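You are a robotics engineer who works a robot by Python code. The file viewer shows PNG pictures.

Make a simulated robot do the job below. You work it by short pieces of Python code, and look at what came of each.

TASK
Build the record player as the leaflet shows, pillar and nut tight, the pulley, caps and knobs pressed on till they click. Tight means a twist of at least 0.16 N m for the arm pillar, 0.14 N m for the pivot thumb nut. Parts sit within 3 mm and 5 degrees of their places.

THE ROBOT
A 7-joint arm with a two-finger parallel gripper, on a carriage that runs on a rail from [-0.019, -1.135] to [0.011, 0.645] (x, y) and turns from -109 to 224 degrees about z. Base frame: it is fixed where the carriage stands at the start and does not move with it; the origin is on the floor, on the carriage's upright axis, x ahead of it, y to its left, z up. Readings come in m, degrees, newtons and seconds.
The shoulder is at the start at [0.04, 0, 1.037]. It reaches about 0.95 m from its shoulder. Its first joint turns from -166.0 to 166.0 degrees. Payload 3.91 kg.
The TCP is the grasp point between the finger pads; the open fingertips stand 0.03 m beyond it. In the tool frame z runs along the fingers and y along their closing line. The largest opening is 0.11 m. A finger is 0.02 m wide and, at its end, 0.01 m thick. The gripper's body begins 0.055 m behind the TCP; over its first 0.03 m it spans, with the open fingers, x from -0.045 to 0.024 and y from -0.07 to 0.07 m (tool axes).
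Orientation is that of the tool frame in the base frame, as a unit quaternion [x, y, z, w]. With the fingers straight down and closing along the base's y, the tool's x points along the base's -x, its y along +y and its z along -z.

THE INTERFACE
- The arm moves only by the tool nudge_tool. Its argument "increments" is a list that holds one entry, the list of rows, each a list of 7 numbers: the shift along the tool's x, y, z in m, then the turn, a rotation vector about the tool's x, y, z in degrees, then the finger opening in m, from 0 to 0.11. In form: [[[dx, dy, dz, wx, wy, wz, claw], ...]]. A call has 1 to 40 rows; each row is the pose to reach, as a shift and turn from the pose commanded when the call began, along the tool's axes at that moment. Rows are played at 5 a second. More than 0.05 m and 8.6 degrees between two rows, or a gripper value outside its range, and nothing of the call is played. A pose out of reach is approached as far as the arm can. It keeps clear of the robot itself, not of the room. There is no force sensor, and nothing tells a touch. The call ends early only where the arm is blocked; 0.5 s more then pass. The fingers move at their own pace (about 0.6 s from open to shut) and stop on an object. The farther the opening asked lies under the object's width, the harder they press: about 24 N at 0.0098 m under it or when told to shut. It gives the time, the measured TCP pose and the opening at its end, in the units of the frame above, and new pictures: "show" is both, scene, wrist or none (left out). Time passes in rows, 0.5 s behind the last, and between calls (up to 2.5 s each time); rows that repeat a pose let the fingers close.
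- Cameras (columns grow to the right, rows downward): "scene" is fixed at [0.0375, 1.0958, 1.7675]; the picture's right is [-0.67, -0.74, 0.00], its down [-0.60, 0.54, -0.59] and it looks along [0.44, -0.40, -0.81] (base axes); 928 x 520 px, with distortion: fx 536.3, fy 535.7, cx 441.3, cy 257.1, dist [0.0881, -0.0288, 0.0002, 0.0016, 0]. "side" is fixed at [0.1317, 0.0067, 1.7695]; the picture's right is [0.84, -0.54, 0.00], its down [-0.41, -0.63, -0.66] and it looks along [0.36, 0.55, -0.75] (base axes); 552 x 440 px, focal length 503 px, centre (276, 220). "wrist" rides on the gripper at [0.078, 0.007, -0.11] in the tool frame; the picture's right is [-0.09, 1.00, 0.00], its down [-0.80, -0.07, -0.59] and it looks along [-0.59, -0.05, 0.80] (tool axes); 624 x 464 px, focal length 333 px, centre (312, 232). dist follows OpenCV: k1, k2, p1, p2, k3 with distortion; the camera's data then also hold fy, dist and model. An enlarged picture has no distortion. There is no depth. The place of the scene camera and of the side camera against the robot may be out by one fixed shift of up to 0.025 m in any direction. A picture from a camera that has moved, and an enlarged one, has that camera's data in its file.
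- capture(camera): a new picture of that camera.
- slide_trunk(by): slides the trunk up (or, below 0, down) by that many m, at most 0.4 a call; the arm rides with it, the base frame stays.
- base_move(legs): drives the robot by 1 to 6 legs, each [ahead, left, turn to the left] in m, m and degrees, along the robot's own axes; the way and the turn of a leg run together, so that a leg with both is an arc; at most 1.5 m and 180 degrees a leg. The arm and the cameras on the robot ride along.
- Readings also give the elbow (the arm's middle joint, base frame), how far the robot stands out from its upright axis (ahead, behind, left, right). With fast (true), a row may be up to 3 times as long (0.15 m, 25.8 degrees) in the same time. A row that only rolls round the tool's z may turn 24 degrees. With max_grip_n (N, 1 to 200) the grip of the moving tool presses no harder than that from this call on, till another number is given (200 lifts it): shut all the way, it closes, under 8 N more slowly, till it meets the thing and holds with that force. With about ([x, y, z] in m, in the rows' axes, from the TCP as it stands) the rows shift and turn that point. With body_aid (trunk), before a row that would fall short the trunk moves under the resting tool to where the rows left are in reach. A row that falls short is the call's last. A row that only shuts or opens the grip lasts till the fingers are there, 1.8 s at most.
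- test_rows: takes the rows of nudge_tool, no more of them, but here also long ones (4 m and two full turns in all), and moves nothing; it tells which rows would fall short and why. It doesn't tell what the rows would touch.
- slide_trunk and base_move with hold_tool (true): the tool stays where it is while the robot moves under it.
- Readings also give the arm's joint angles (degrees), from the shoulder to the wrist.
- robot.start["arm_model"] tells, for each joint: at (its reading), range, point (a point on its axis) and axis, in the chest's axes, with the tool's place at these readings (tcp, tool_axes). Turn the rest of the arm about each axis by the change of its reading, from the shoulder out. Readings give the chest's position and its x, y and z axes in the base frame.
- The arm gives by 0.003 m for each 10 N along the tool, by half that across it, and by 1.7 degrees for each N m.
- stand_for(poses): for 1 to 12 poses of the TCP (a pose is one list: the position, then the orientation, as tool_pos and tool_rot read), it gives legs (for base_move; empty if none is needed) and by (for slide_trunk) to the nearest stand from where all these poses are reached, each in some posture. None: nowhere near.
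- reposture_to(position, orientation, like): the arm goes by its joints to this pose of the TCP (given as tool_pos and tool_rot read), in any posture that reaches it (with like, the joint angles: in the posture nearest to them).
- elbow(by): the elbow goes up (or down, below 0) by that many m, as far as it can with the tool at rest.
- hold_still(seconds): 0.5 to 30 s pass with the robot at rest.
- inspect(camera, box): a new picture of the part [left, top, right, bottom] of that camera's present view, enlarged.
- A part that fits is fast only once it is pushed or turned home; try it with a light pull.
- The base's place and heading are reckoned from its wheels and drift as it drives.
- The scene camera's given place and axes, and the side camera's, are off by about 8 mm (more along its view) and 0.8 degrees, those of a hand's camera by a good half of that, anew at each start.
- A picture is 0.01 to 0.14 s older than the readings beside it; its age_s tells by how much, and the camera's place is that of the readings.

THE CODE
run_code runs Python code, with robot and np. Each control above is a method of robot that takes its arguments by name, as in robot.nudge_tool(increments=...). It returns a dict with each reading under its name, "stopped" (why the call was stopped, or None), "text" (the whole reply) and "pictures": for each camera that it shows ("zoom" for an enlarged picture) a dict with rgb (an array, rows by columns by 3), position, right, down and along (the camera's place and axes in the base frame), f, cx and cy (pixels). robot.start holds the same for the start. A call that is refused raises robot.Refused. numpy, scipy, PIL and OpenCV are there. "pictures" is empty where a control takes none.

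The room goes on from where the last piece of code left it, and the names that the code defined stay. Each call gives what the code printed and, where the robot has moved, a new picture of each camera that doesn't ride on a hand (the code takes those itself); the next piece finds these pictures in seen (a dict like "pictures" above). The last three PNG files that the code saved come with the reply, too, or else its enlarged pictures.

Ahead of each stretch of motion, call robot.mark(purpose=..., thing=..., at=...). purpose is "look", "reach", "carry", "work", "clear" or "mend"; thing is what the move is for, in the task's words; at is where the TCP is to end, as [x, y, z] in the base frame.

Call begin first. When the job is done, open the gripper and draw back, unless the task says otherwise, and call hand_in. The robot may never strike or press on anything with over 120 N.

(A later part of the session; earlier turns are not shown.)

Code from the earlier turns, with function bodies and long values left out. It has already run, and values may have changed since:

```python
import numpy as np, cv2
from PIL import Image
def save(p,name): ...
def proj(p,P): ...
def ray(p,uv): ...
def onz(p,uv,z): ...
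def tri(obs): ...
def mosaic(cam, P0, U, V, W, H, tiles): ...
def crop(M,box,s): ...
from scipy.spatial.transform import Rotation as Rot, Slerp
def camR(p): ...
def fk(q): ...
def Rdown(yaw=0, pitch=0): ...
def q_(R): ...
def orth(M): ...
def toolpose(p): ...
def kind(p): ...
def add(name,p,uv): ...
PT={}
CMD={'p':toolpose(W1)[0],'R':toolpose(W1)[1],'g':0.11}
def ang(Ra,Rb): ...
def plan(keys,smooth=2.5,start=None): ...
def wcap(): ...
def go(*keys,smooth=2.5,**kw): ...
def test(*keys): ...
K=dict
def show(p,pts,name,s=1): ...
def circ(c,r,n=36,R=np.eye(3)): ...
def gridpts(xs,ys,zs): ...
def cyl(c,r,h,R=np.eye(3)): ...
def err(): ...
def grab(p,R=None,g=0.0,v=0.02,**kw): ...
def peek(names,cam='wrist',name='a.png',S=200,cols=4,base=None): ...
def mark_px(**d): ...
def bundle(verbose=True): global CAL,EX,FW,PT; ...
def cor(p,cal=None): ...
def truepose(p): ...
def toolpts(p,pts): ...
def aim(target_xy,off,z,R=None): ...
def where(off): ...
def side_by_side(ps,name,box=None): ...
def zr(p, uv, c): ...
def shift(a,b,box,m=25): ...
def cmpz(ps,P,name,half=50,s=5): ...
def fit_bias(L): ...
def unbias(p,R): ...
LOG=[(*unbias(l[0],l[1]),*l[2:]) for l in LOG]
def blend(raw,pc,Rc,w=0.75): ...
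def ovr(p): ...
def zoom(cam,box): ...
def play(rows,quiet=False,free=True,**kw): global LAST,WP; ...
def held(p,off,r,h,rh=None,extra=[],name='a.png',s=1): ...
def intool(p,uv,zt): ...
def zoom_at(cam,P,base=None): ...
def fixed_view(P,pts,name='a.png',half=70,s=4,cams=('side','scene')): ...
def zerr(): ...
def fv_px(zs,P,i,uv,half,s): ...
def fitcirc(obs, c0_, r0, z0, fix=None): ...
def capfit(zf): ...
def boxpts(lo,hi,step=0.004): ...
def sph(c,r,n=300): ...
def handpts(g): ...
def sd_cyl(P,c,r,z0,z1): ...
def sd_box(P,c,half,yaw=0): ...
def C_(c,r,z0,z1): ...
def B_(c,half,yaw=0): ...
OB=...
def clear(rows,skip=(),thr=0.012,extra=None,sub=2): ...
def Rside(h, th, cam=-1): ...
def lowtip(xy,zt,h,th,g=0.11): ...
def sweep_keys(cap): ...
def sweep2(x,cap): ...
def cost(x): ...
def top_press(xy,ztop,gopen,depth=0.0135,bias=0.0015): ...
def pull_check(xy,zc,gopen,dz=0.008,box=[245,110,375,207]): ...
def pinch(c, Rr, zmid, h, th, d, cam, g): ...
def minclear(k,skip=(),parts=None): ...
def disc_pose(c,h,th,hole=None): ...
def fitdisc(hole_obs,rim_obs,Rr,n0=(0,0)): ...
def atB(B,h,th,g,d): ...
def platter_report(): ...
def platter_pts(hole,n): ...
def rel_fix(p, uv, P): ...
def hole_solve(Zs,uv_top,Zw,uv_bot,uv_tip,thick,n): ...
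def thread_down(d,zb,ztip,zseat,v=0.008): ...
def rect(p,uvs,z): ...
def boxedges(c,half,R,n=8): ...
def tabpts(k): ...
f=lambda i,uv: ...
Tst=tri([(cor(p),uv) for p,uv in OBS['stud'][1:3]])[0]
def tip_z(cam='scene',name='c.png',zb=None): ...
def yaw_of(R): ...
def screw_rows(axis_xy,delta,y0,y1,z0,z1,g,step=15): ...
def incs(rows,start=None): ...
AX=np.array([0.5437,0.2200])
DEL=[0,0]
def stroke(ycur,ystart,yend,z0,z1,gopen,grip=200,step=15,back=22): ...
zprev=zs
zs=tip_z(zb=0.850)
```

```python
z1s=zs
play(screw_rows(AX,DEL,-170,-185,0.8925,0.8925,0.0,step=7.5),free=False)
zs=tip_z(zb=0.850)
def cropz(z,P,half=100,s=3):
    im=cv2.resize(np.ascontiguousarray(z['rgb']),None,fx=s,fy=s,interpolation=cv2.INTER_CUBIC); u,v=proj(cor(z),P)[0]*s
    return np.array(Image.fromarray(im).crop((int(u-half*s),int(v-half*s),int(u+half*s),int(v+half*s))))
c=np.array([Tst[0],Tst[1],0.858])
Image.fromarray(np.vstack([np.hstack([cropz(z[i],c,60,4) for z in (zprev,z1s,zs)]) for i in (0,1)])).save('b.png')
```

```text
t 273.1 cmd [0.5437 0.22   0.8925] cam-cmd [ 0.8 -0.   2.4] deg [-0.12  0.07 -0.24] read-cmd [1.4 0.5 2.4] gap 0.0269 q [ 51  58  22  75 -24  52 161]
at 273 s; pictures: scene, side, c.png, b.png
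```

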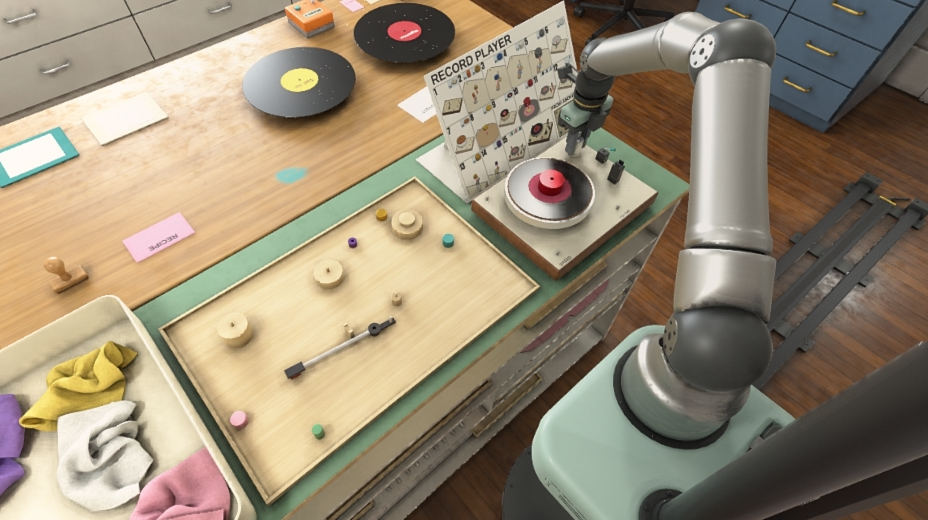

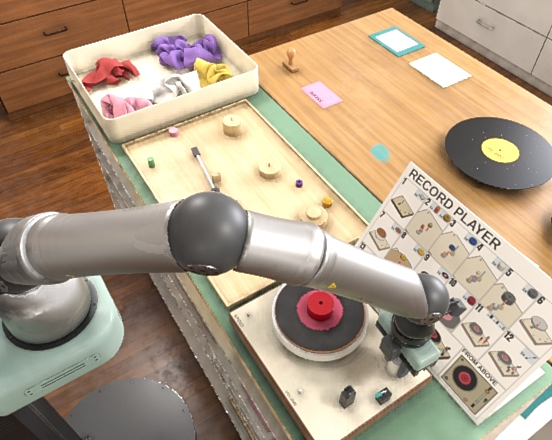

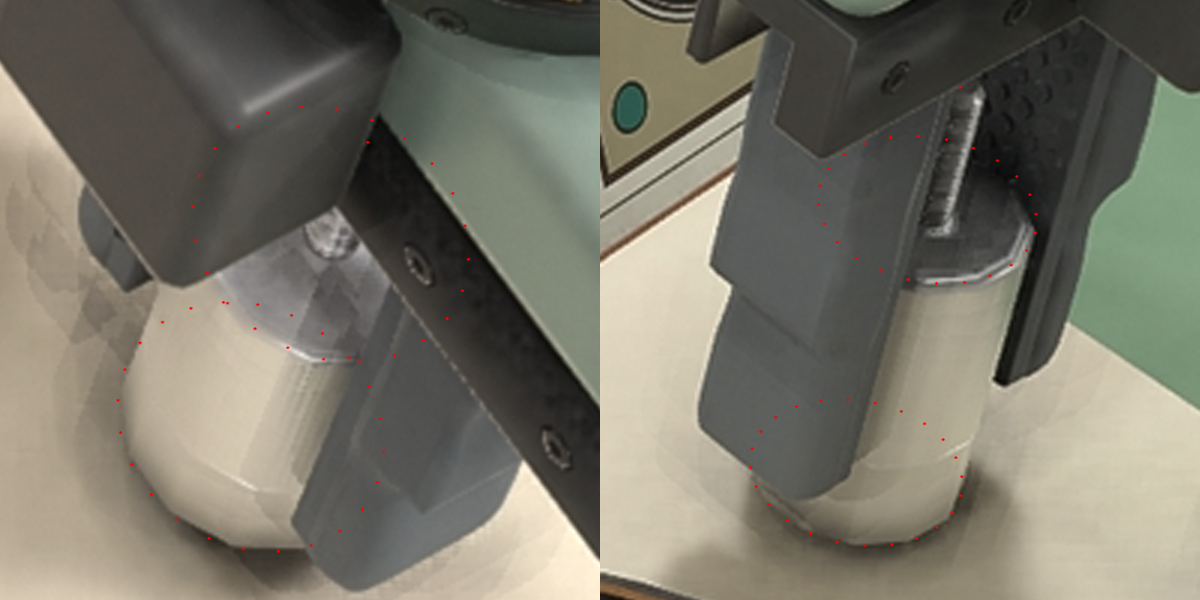

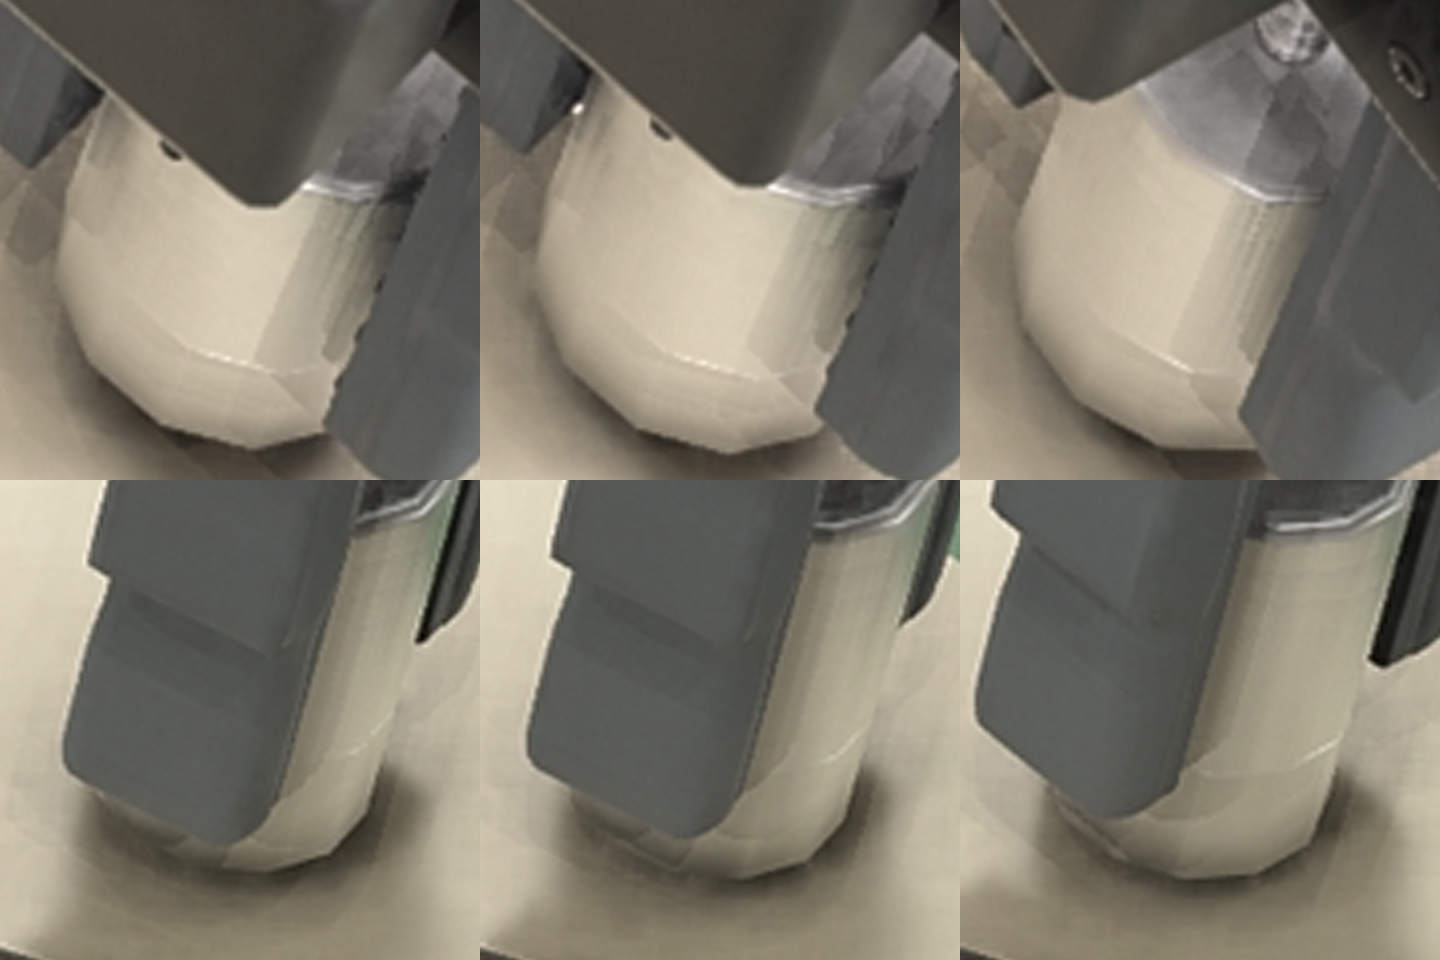

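```python
z2s=zs
stroke(-185,145,-185,0.894,0.892,0.037)
zs=tip_z(zb=0.849)
Image.fromarray(np.vstack([np.hstack([cropz(z[i],c,60,4) for z in (z2s,zs)]) for i in (0,1)])).save('b.png')
```

```text
gap 0.0272 z 0.8949 0.8933 q7 -147.5
t 282.5 cmd [0.5437 0.22   0.892 ] cam-cmd [0.6 0.1 0.9] deg [-0.14 -0.07 -0.29] read-cmd [0.  0.2 0.8] gap 0.0272 q [ 52  59  23  75 -25  52 162]
at 283 s; pictures: scene, side, c.png, b.png
```

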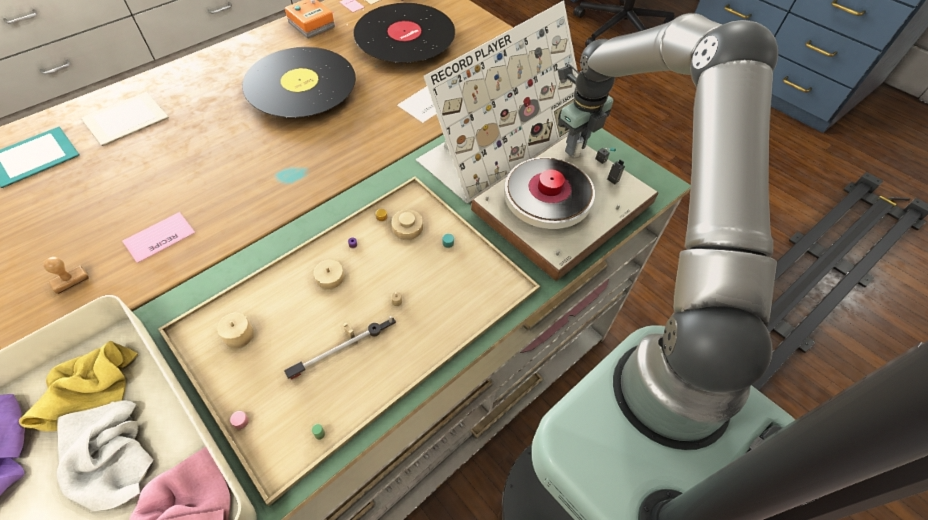

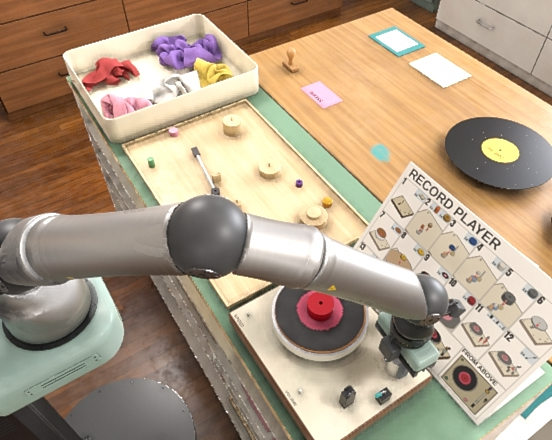

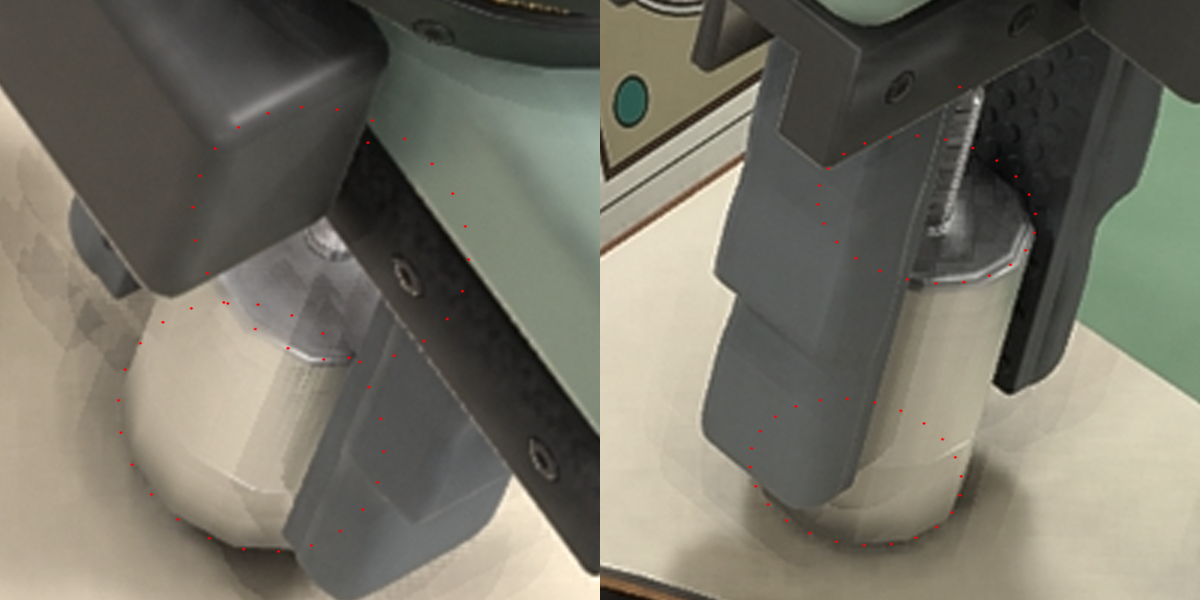

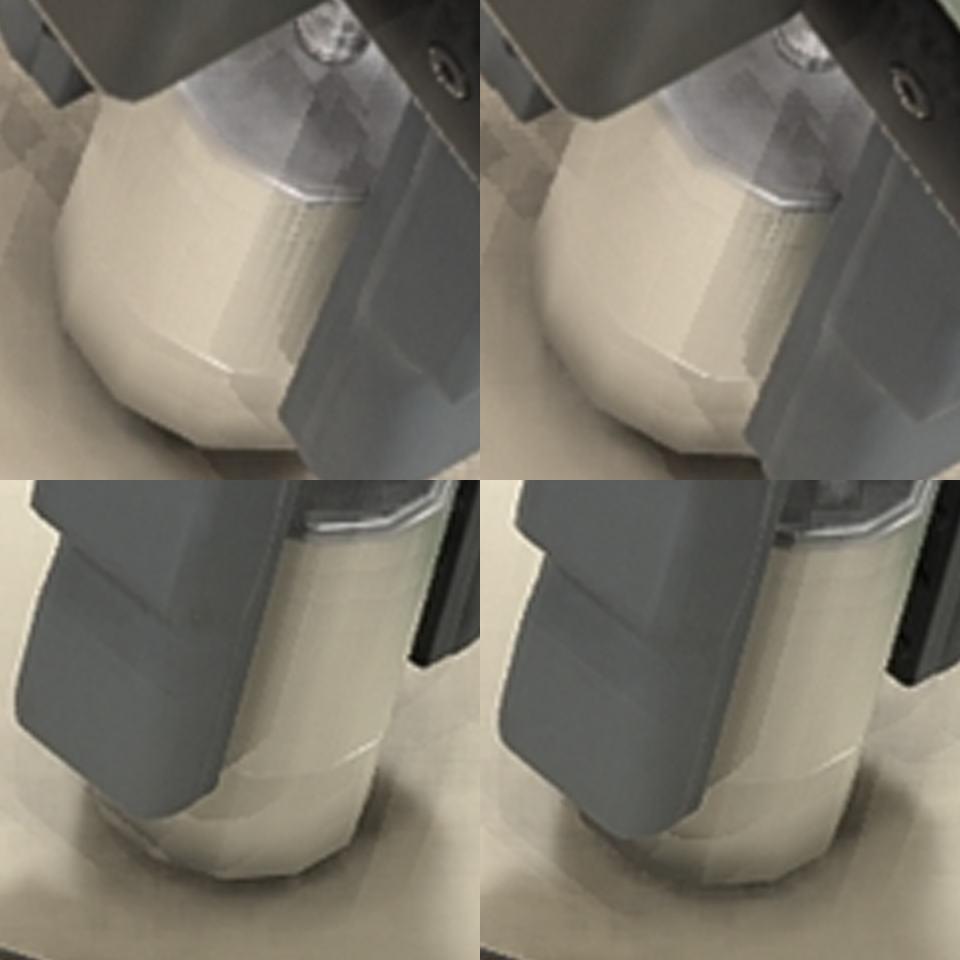

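```python
def stroke2(ycur,ystart,ends,z0,z1,gopen,grip=16,step=18.5,back=22,thr=0.00045):
    R=CMD['R']; p0=np.array([AX[0],AX[1],z0])
    rows=[(CMD['p'],R,gopen),(p0,R,gopen)]+screw_rows(AX,DEL,ycur,ystart,z0,z0,gopen,step=back)
    rows+=[(rows[-1][0],rows[-1][1],0.0)]
    play(rows,quiet=True,max_grip_n=grip)
    g0=LAST['finger_gap']; print('gap',g0,'z',round(LOG[-1][2][2],4),round(LOG[-1][4][2],4),'q7',LAST['joint angles'][6])
    y=ystart; z=z0-0.0005; out=[]
    for e in ends:
        zn=z0+(z1-z0)*(ystart-e)/(ystart-ends[-1])
        play(screw_rows(AX,DEL,y,e,z,zn,0.0,step=step),free=False); y=e; z=zn
        out.append([zoom_at(cam,c+[0,0,0.02]) for cam in ('side','scene')])
        if LAST['finger_gap']>g0+thr: break
    return y,out
z3s=zs
ycur,outs=stroke2(-185,145,[35,-75,-185],0.893,0.891,0.037)
print(ycur)
Image.fromarray(np.vstack([np.hstack([cropz(z[i],c,60,3) for z in [z3s]+outs]) for i in (0,1)])).save('b.png')
```

```text
gap 0.0273 z 0.892 0.8935 q7 -147.1
t 289.1 cmd [0.5437 0.22   0.8923] cam-cmd [-0.5 -0.7  0.2] deg [ 0.18  0.03 -0.04] read-cmd [ 0.3 -0.4  0.8] gap 0.0273 q [ 69  73  60  74 -64  68 -40]
t 290.9 cmd [0.5437 0.22   0.8917] cam-cmd [-0.5  0.5 -0.5] deg [-0.09 -0.03 -0.01] read-cmd [ 0.1  1.3 -0.5] gap 0.0273 q [ 63  65  44  74 -48  59  63]
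t 292.4 cmd [0.5437 0.22   0.891 ] cam-cmd [-1.   0.5 -0.5] deg [-0.14  0.07  0.15] read-cmd [-0.2  0.   0.2] gap 0.0276 q [ 52  59  24  75 -26  52 162]
-185
at 292 s; pictures: scene, side, b.png
```

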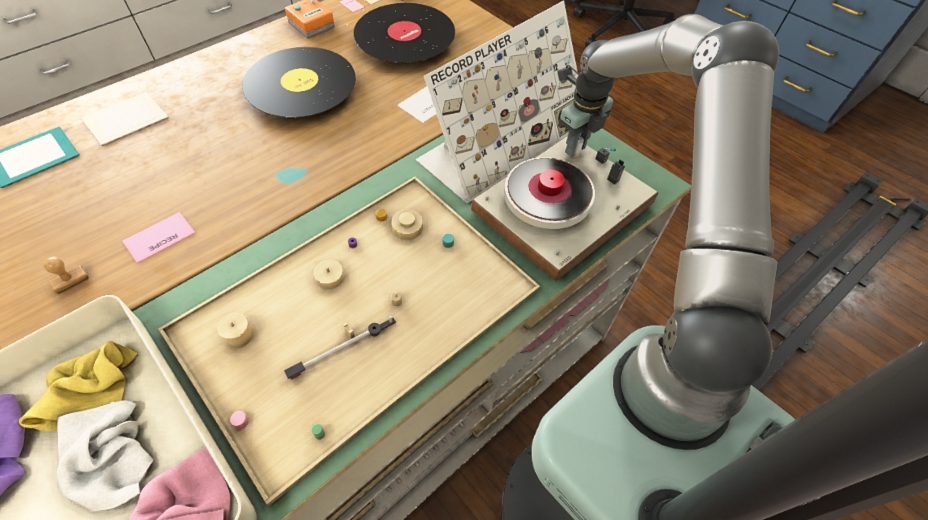

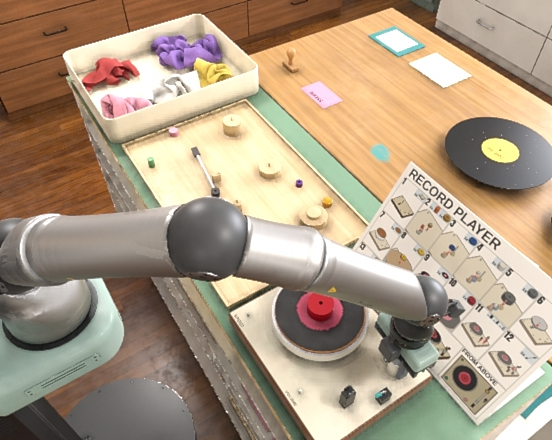

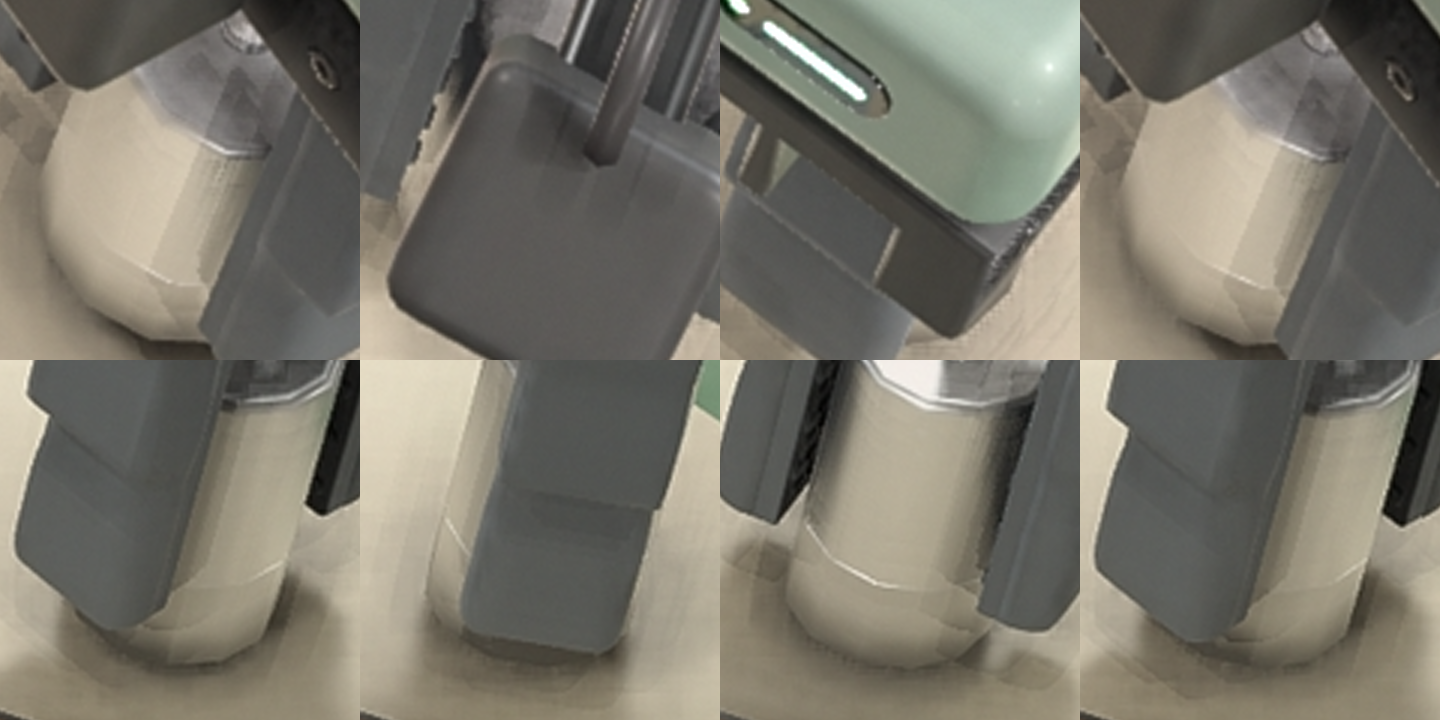

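```python
zs=tip_z(zb=0.848)
Image.fromarray(np.vstack([np.hstack([cropz(z[i],c+[0,0,0.015],75,4) for z in (z3s,zs)]) for i in (0,1)])).save('b.png')
```

```text
at 292 s; pictures: c.png, b.png
```

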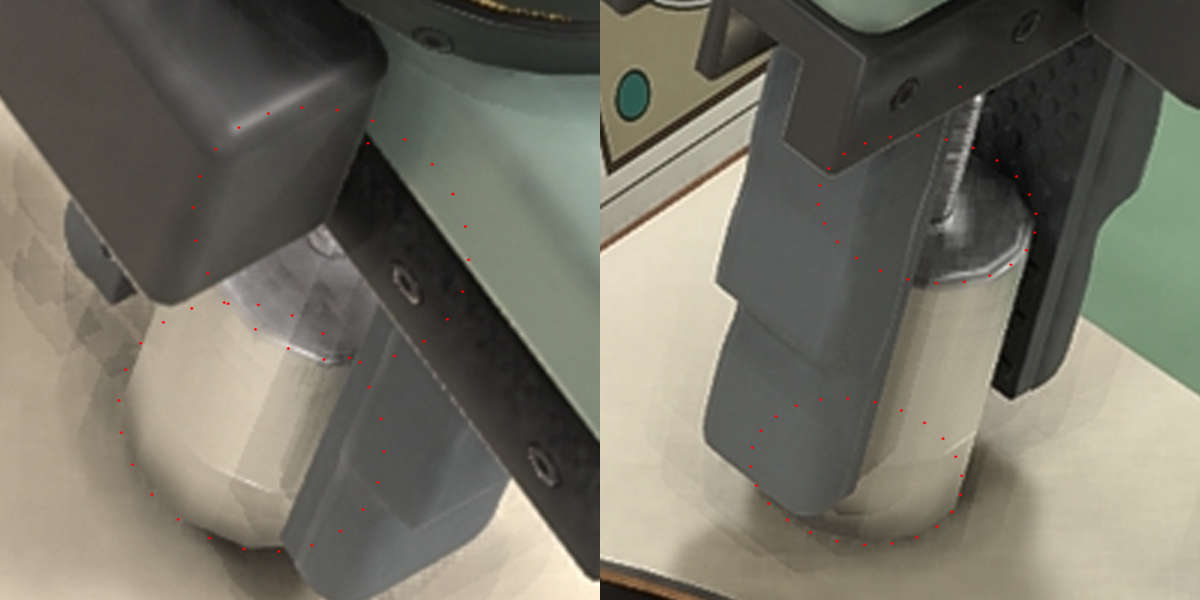

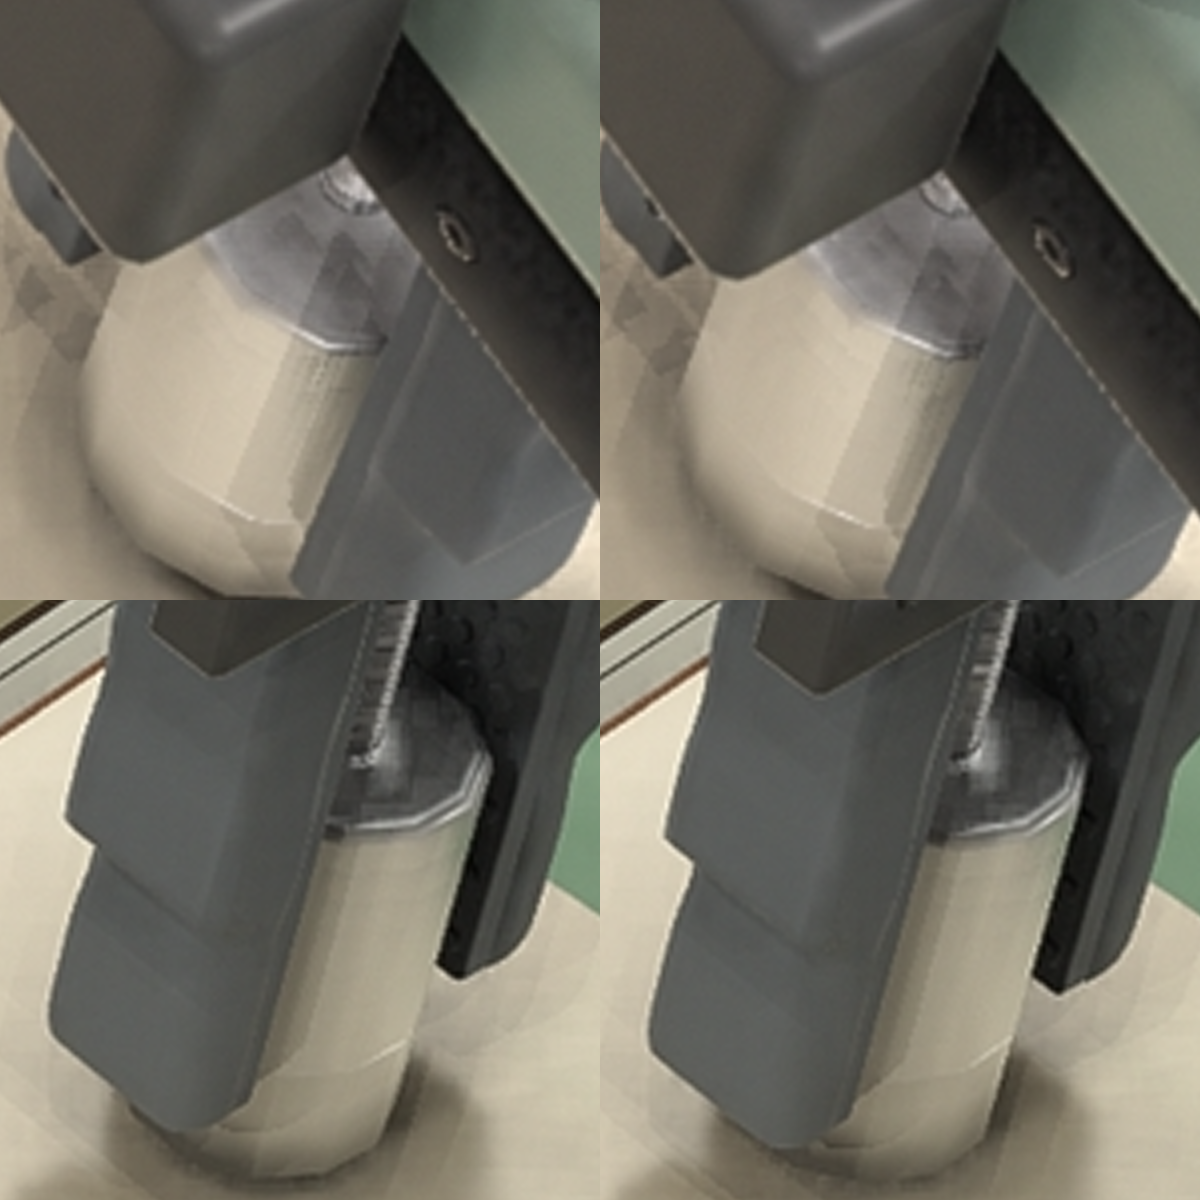

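```python
z4s=zs
rows=screw_rows(AX,DEL,-185,-194,0.891,0.891,0.0,step=4.5)
print(robot.test_rows(increments=incs(rows))['text'][:400])
play(rows,free=False,max_grip_n=22)
zs=tip_z(zb=0.848)
Image.fromarray(np.vstack([np.hstack([cropz(z[i],c+[0,0,0.015],75,4) for z in (z4s,zs)]) for i in (0,1)])).save('b.png')
```

```text
every row is in reach
t 293.2 cmd [0.5437 0.22   0.891 ] cam-cmd [-1.2  1.  -0. ] deg [-0.02  0.3   0.3 ] read-cmd [0.  0.1 0.1] gap 0.0273 q [ 48  58  15  74 -17  50 165]
at 293 s; pictures: scene, side, c.png, b.png
```

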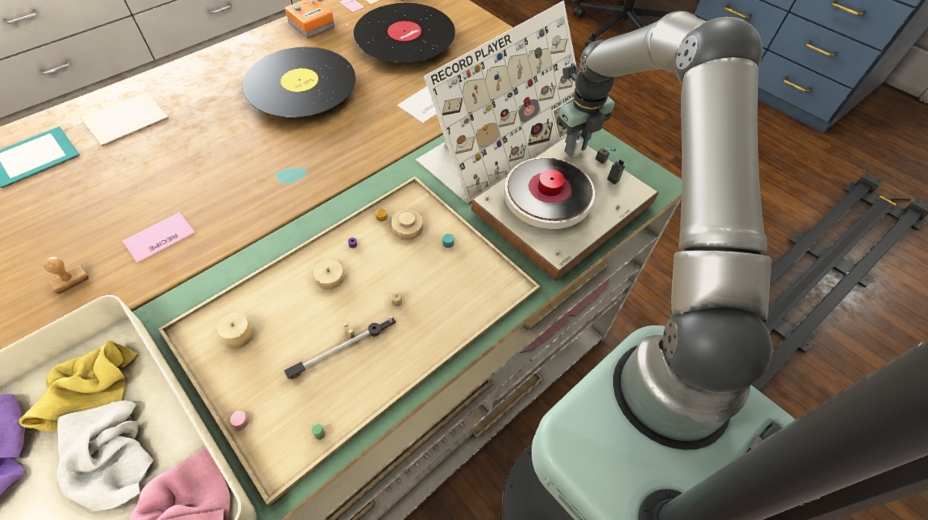

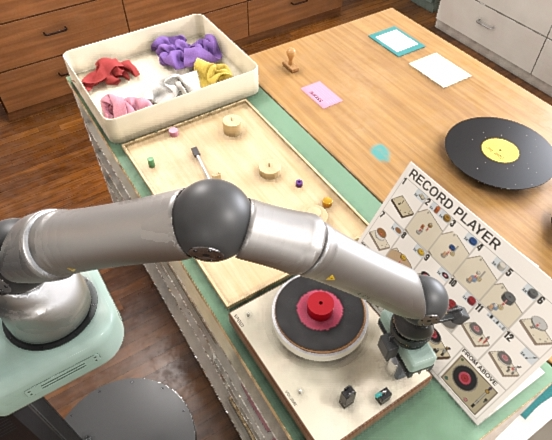

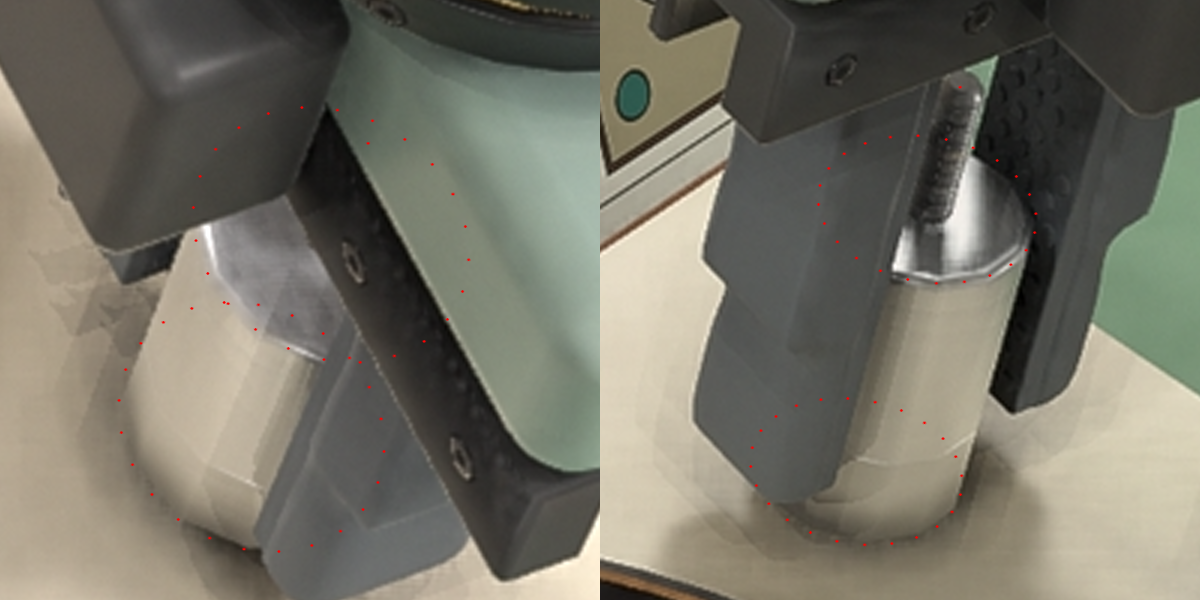

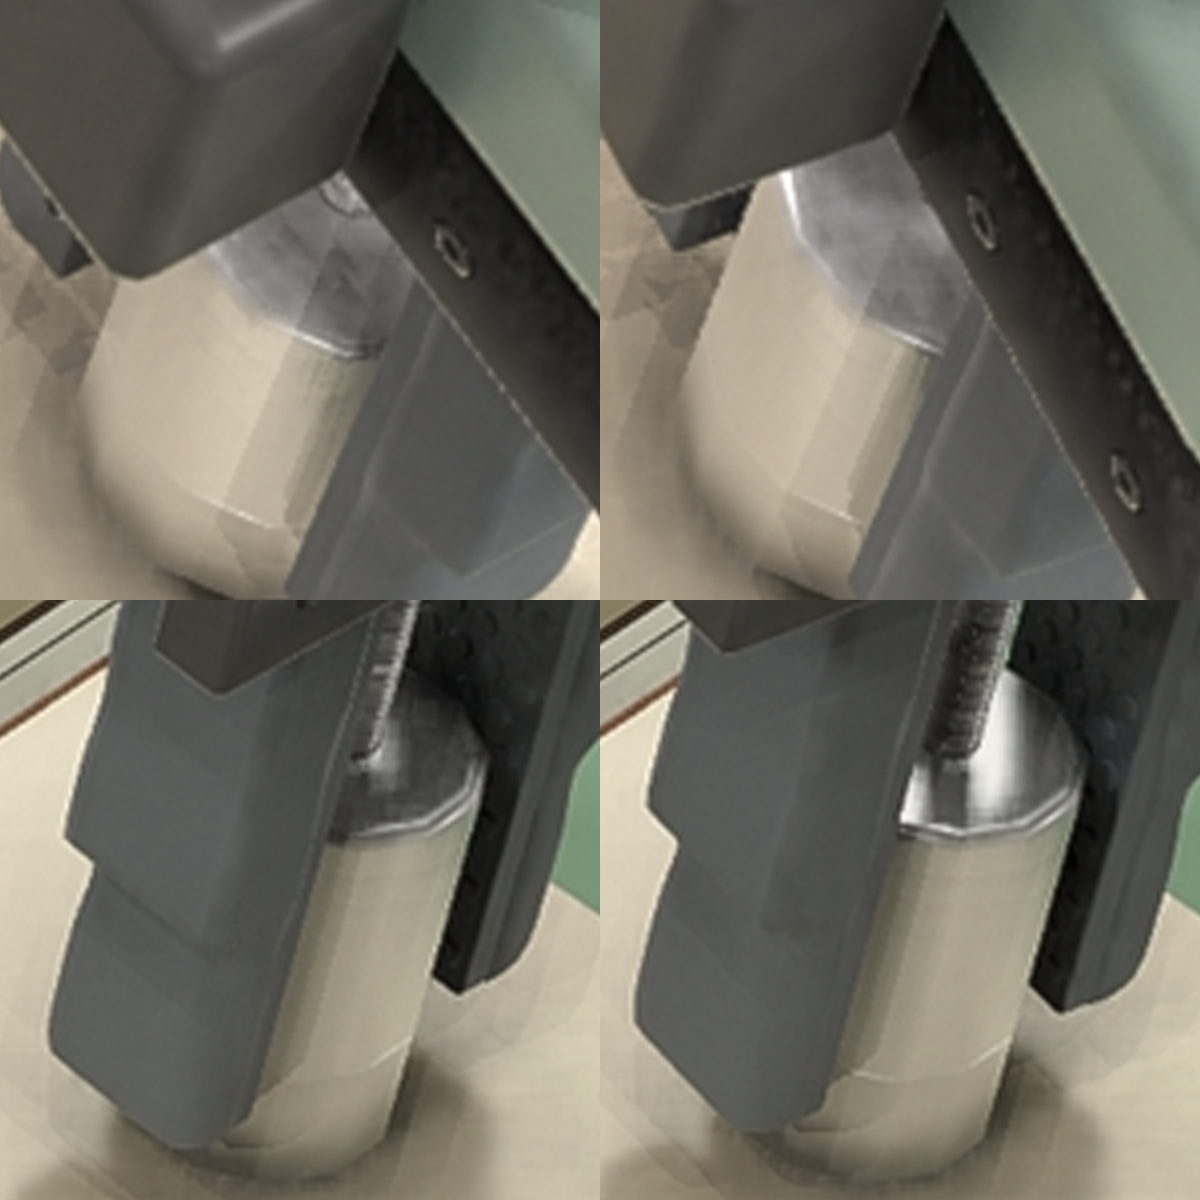

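```python
for L in LOG[-12:]:
    print(np.round(np.degrees(Rot.from_matrix(L[3]@L[1].T).as_rotvec()),2),np.round(np.degrees(Rot.from_matrix(L[5]@L[1].T).as_rotvec()),2))
za=zoom('scene',[270,285,420,390]); save(za,'a.png') if False else Image.fromarray(za['rgb']).save('a.png')
zb_=zoom('side',[170,135,260,210]); Image.fromarray(zb_['rgb']).save('b.png')
zl=zoom('side',[430,290,552,430]); Image.fromarray(zl['rgb']).save('c.png')
print(za['rgb'].shape,zb_['rgb'].shape)
```

```text
[-0.16  0.21  0.08] [-0.21  0.15  0.19]
[-0.09  0.14  0.03] [0.  0.  0.1]
[-0.21  0.35  0.08] [-0.32  0.17  0.19]
[-0.15  0.31 -0.36] [-0.25  0.21 -0.36]
[-0.12  0.07 -0.24] [-0.11  0.   -0.04]
[-0.09  0.46  0.19] [-0.26  0.32  0.31]
[-0.14 -0.07 -0.29] [-0.12 -0.11 -0.27]
[-0.29  0.21 -0.1 ] [-0.29  0.21 -0.02]
[ 0.18  0.03 -0.04] [ 0.07  0.14 -0.2 ]
[-0.09 -0.03 -0.01] [0.07 0.09 0.02]
[-0.14  0.07  0.15] [0.   0.   0.19]
[-0.02  0.3   0.3 ] [-0.09  0.24  0.33]
(518, 928, 3) (440, 552, 3)
at 293 s; pictures: a.png, b.png, c.png
```

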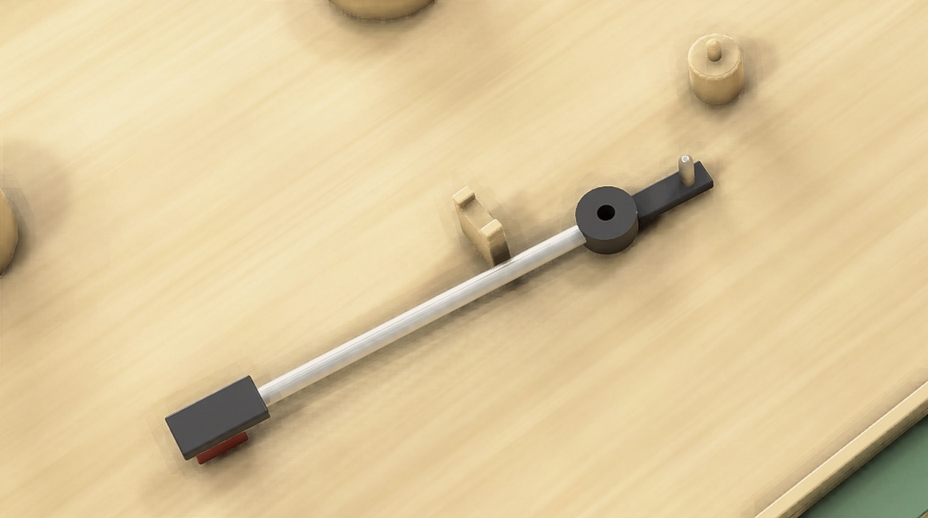

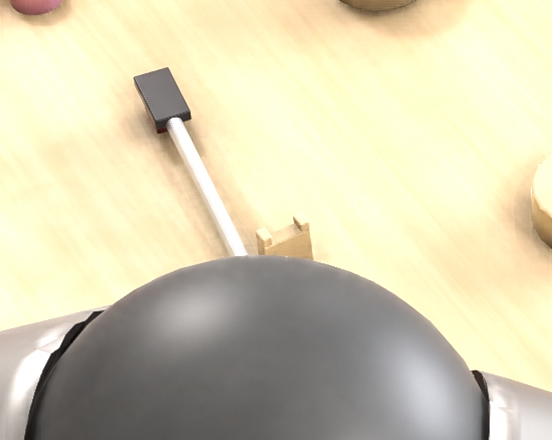

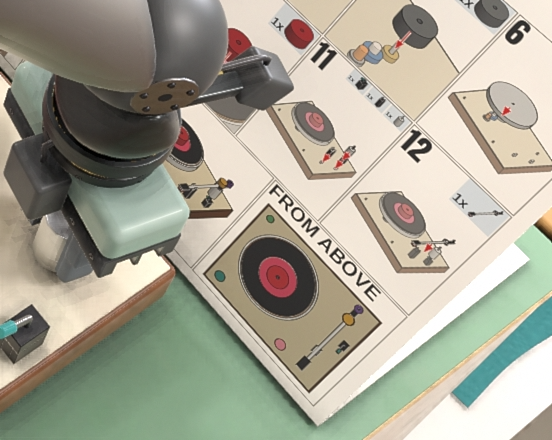

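```python
hs_sc=[(165,418),(250,376),(269,412),(185,455)]
hs_sd=[(167,68),(190,109),(156,120),(134,78)]
HS=[]
for a,b in zip(hs_sc,hs_sd):
    r=tri([(cor(za),a),(cor(zb_),b)]); print(r); HS.append(r[0] if isinstance(r,tuple) else r)
HS=np.array(HS); hc=HS.mean(0); print(hc)
hub=onz(cor(za),(606,212),0.8177); print('hub',hub, PT['hub'])
d=hc-PT['hub']; print(np.linalg.norm(d[:2]),np.degrees(np.arctan2(d[1],d[0])))
z1=zoom_at('scene',PT['hub']+[0,0,0]); z2=zoom_at('scene',hc)
Image.fromarray(np.hstack([cropz(z1,PT['hub']+[-0.002,-0.01,0],130,2.5),cropz(z2,hc,130,2.5)])).save('a.png')
```

```text
(array([0.5369, 1.0268, 0.8234]), [np.float64(0.0003733409546526151), np.float64(0.0003733409546526745)])
(array([0.5314, 0.9939, 0.8235]), [np.float64(0.0005942253173315007), np.float64(0.0005942253173313215)])
(array([0.5147, 0.9965, 0.8228]), [np.float64(0.0005468695241878229), np.float64(0.0005468695241875958)])
(array([0.52 , 1.029, 0.823]), [np.float64(1.6766163150867967e-05), np.float64(1.67661631509648e-05)])
[0.5257 1.0115 0.8232]
hub [0.5005 0.8502 0.8177] [0.5006 0.8503 0.8178]
0.16316182709059665 81.14103531980145
at 293 s; pictures: a.png
```

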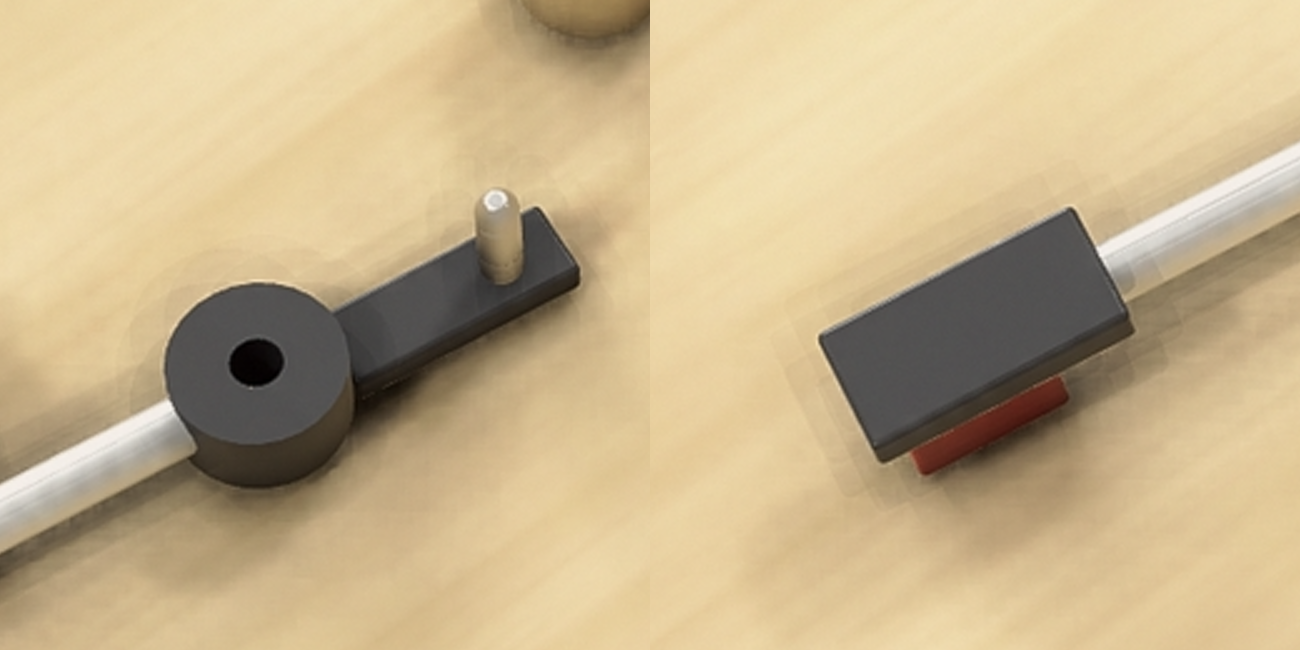

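```python
hub=PT['hub'].copy(); hd=81.14; u=np.array([np.cos(np.radians(hd)),np.sin(np.radians(hd)),0]); nrm=np.array([-u[1],u[0],0])
def onplane(pic,uv,P0,n):
    o,d=ray(cor(pic),uv) if isinstance(ray(cor(pic),uv),tuple) else (np.array(cor(pic)['position']),ray(cor(pic),uv))
    return o+d*((P0-o)@n)/(d@n)
for uv in [(580,236.5),(500,276),(400,326),(268,394)]:
    P=onplane(za,uv,hub,nrm); print(uv,np.round((P-hub)@u,4),round(P[2],4))
yawT=hd-180
keys=[K(g=0.042,hold=1.6),K(p=[0.5437,0.222,0.965],v=0.025),K(p=[0.52,0.42,0.995],R=Rdown(-160),v=0.04),K(p=[hub[0],hub[1]-0.03,0.93],R=Rdown(yawT),v=0.045),K(p=[hub[0],hub[1],0.872],v=0.02)]
rows=plan(keys); clear(rows,skip=()); print(robot.test_rows(increments=incs(rows))['text'][:300]); print(OB.keys())
```

```text
(580, 236.5) 0.0123 0.8098
(500, 276) 0.0471 0.8127
(400, 326) 0.0894 0.8158
(268, 394) 0.1437 0.8183
f+/stud 1.5@0; f-/stud 1.5@0 | rows 25
every row is in reach
dict_keys(['floor', 'counter', 'rimL', 'rimR', 'rimF', 'basket', 'pstand', 'ppeg', 'mstand', 'mpeg', 'rstand', 'rpeg', 'pink', 'green', 'teal', 'purple', 'post', 'postpin', 'cradle', 'head', 'tube', 'hub', 'cwpin', 'plinth', 'spindle', 'leaflet', 'gears', 'pulley', 'idler', 'hub2', 'speed_pin', 'lamp_pin', 'vol_pin', 'stud', 'platter2', 'mat2', 'adapter', 'nut', 'rec2', 'red2', 'rest2', 'cue2', 'lever2'])
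at 293 s; pictures: scene, side
```

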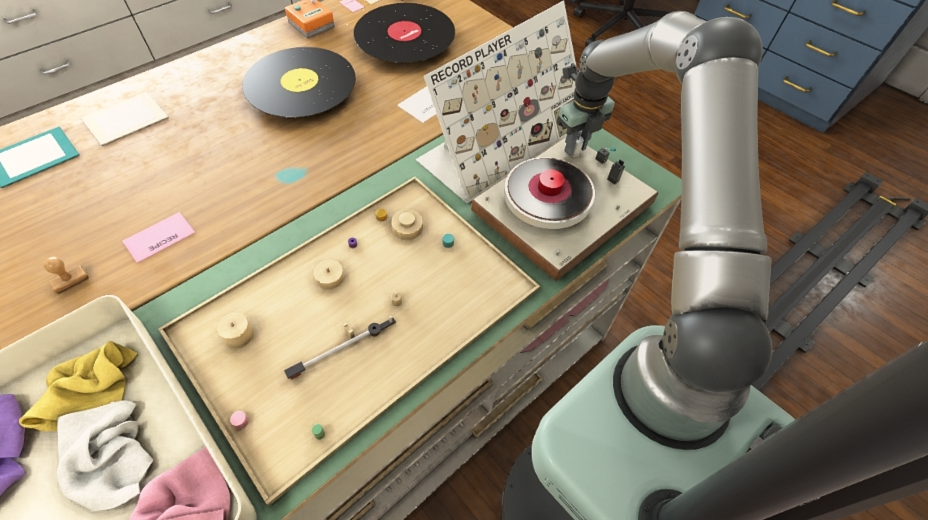

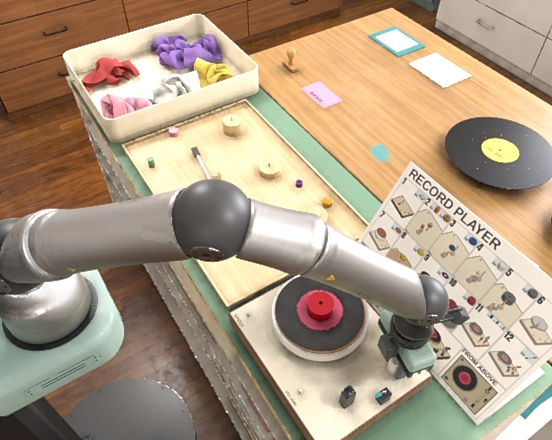

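```python
RT=Rdown(yawT,-3.3); axT=-RT[:,2]; print(axT, axT@u)
robot.mark(purpose='clear',thing='arm pillar',at=[0.5437,0.222,0.965])
hov=hub+axT*0.052
keys=[K(g=0.042,hold=1.6),K(p=[0.5437,0.222,0.965],v=0.025),K(p=[0.52,0.42,0.995],R=Rdown(-160),v=0.04),K(p=hub+axT*0.11+[0,-0.02,0],R=RT,v=0.045),K(p=hov,v=0.02)]
rows=plan(keys); clear(rows,skip=('stud',))
robot.mark(purpose='reach',thing='tonearm',at=[float(x) for x in hub+axT*0.02])
play(rows,max_grip_n=200)
z=zoom('wrist',[170,40,460,260])
Rh=RT@np.diag([-1,1,-1])
show(z,[(circ(hub,.012,24,Rh),(255,0,0)),(circ(hub,.0034,12,Rh),(255,0,0)),(np.array([PT['cw_pin']]),(255,0,0))],'a.png',s=2)
Image.fromarray(WP['rgb']).save('b.png')
```

```text
[-0.0089 -0.0569  0.9983] -0.05756402695956728
all clear | rows 25
t 298.5 cmd [0.5001 0.8474 0.8697] cam-cmd [-1.5  0.3  0.5] deg [-0.45  0.17 -0.08] read-cmd [-0.2 -0.1  1.5] gap 0.0422 q [ -6  48  27 107 -34  32 152]
at 299 s; pictures: scene, side, a.png, b.png
```

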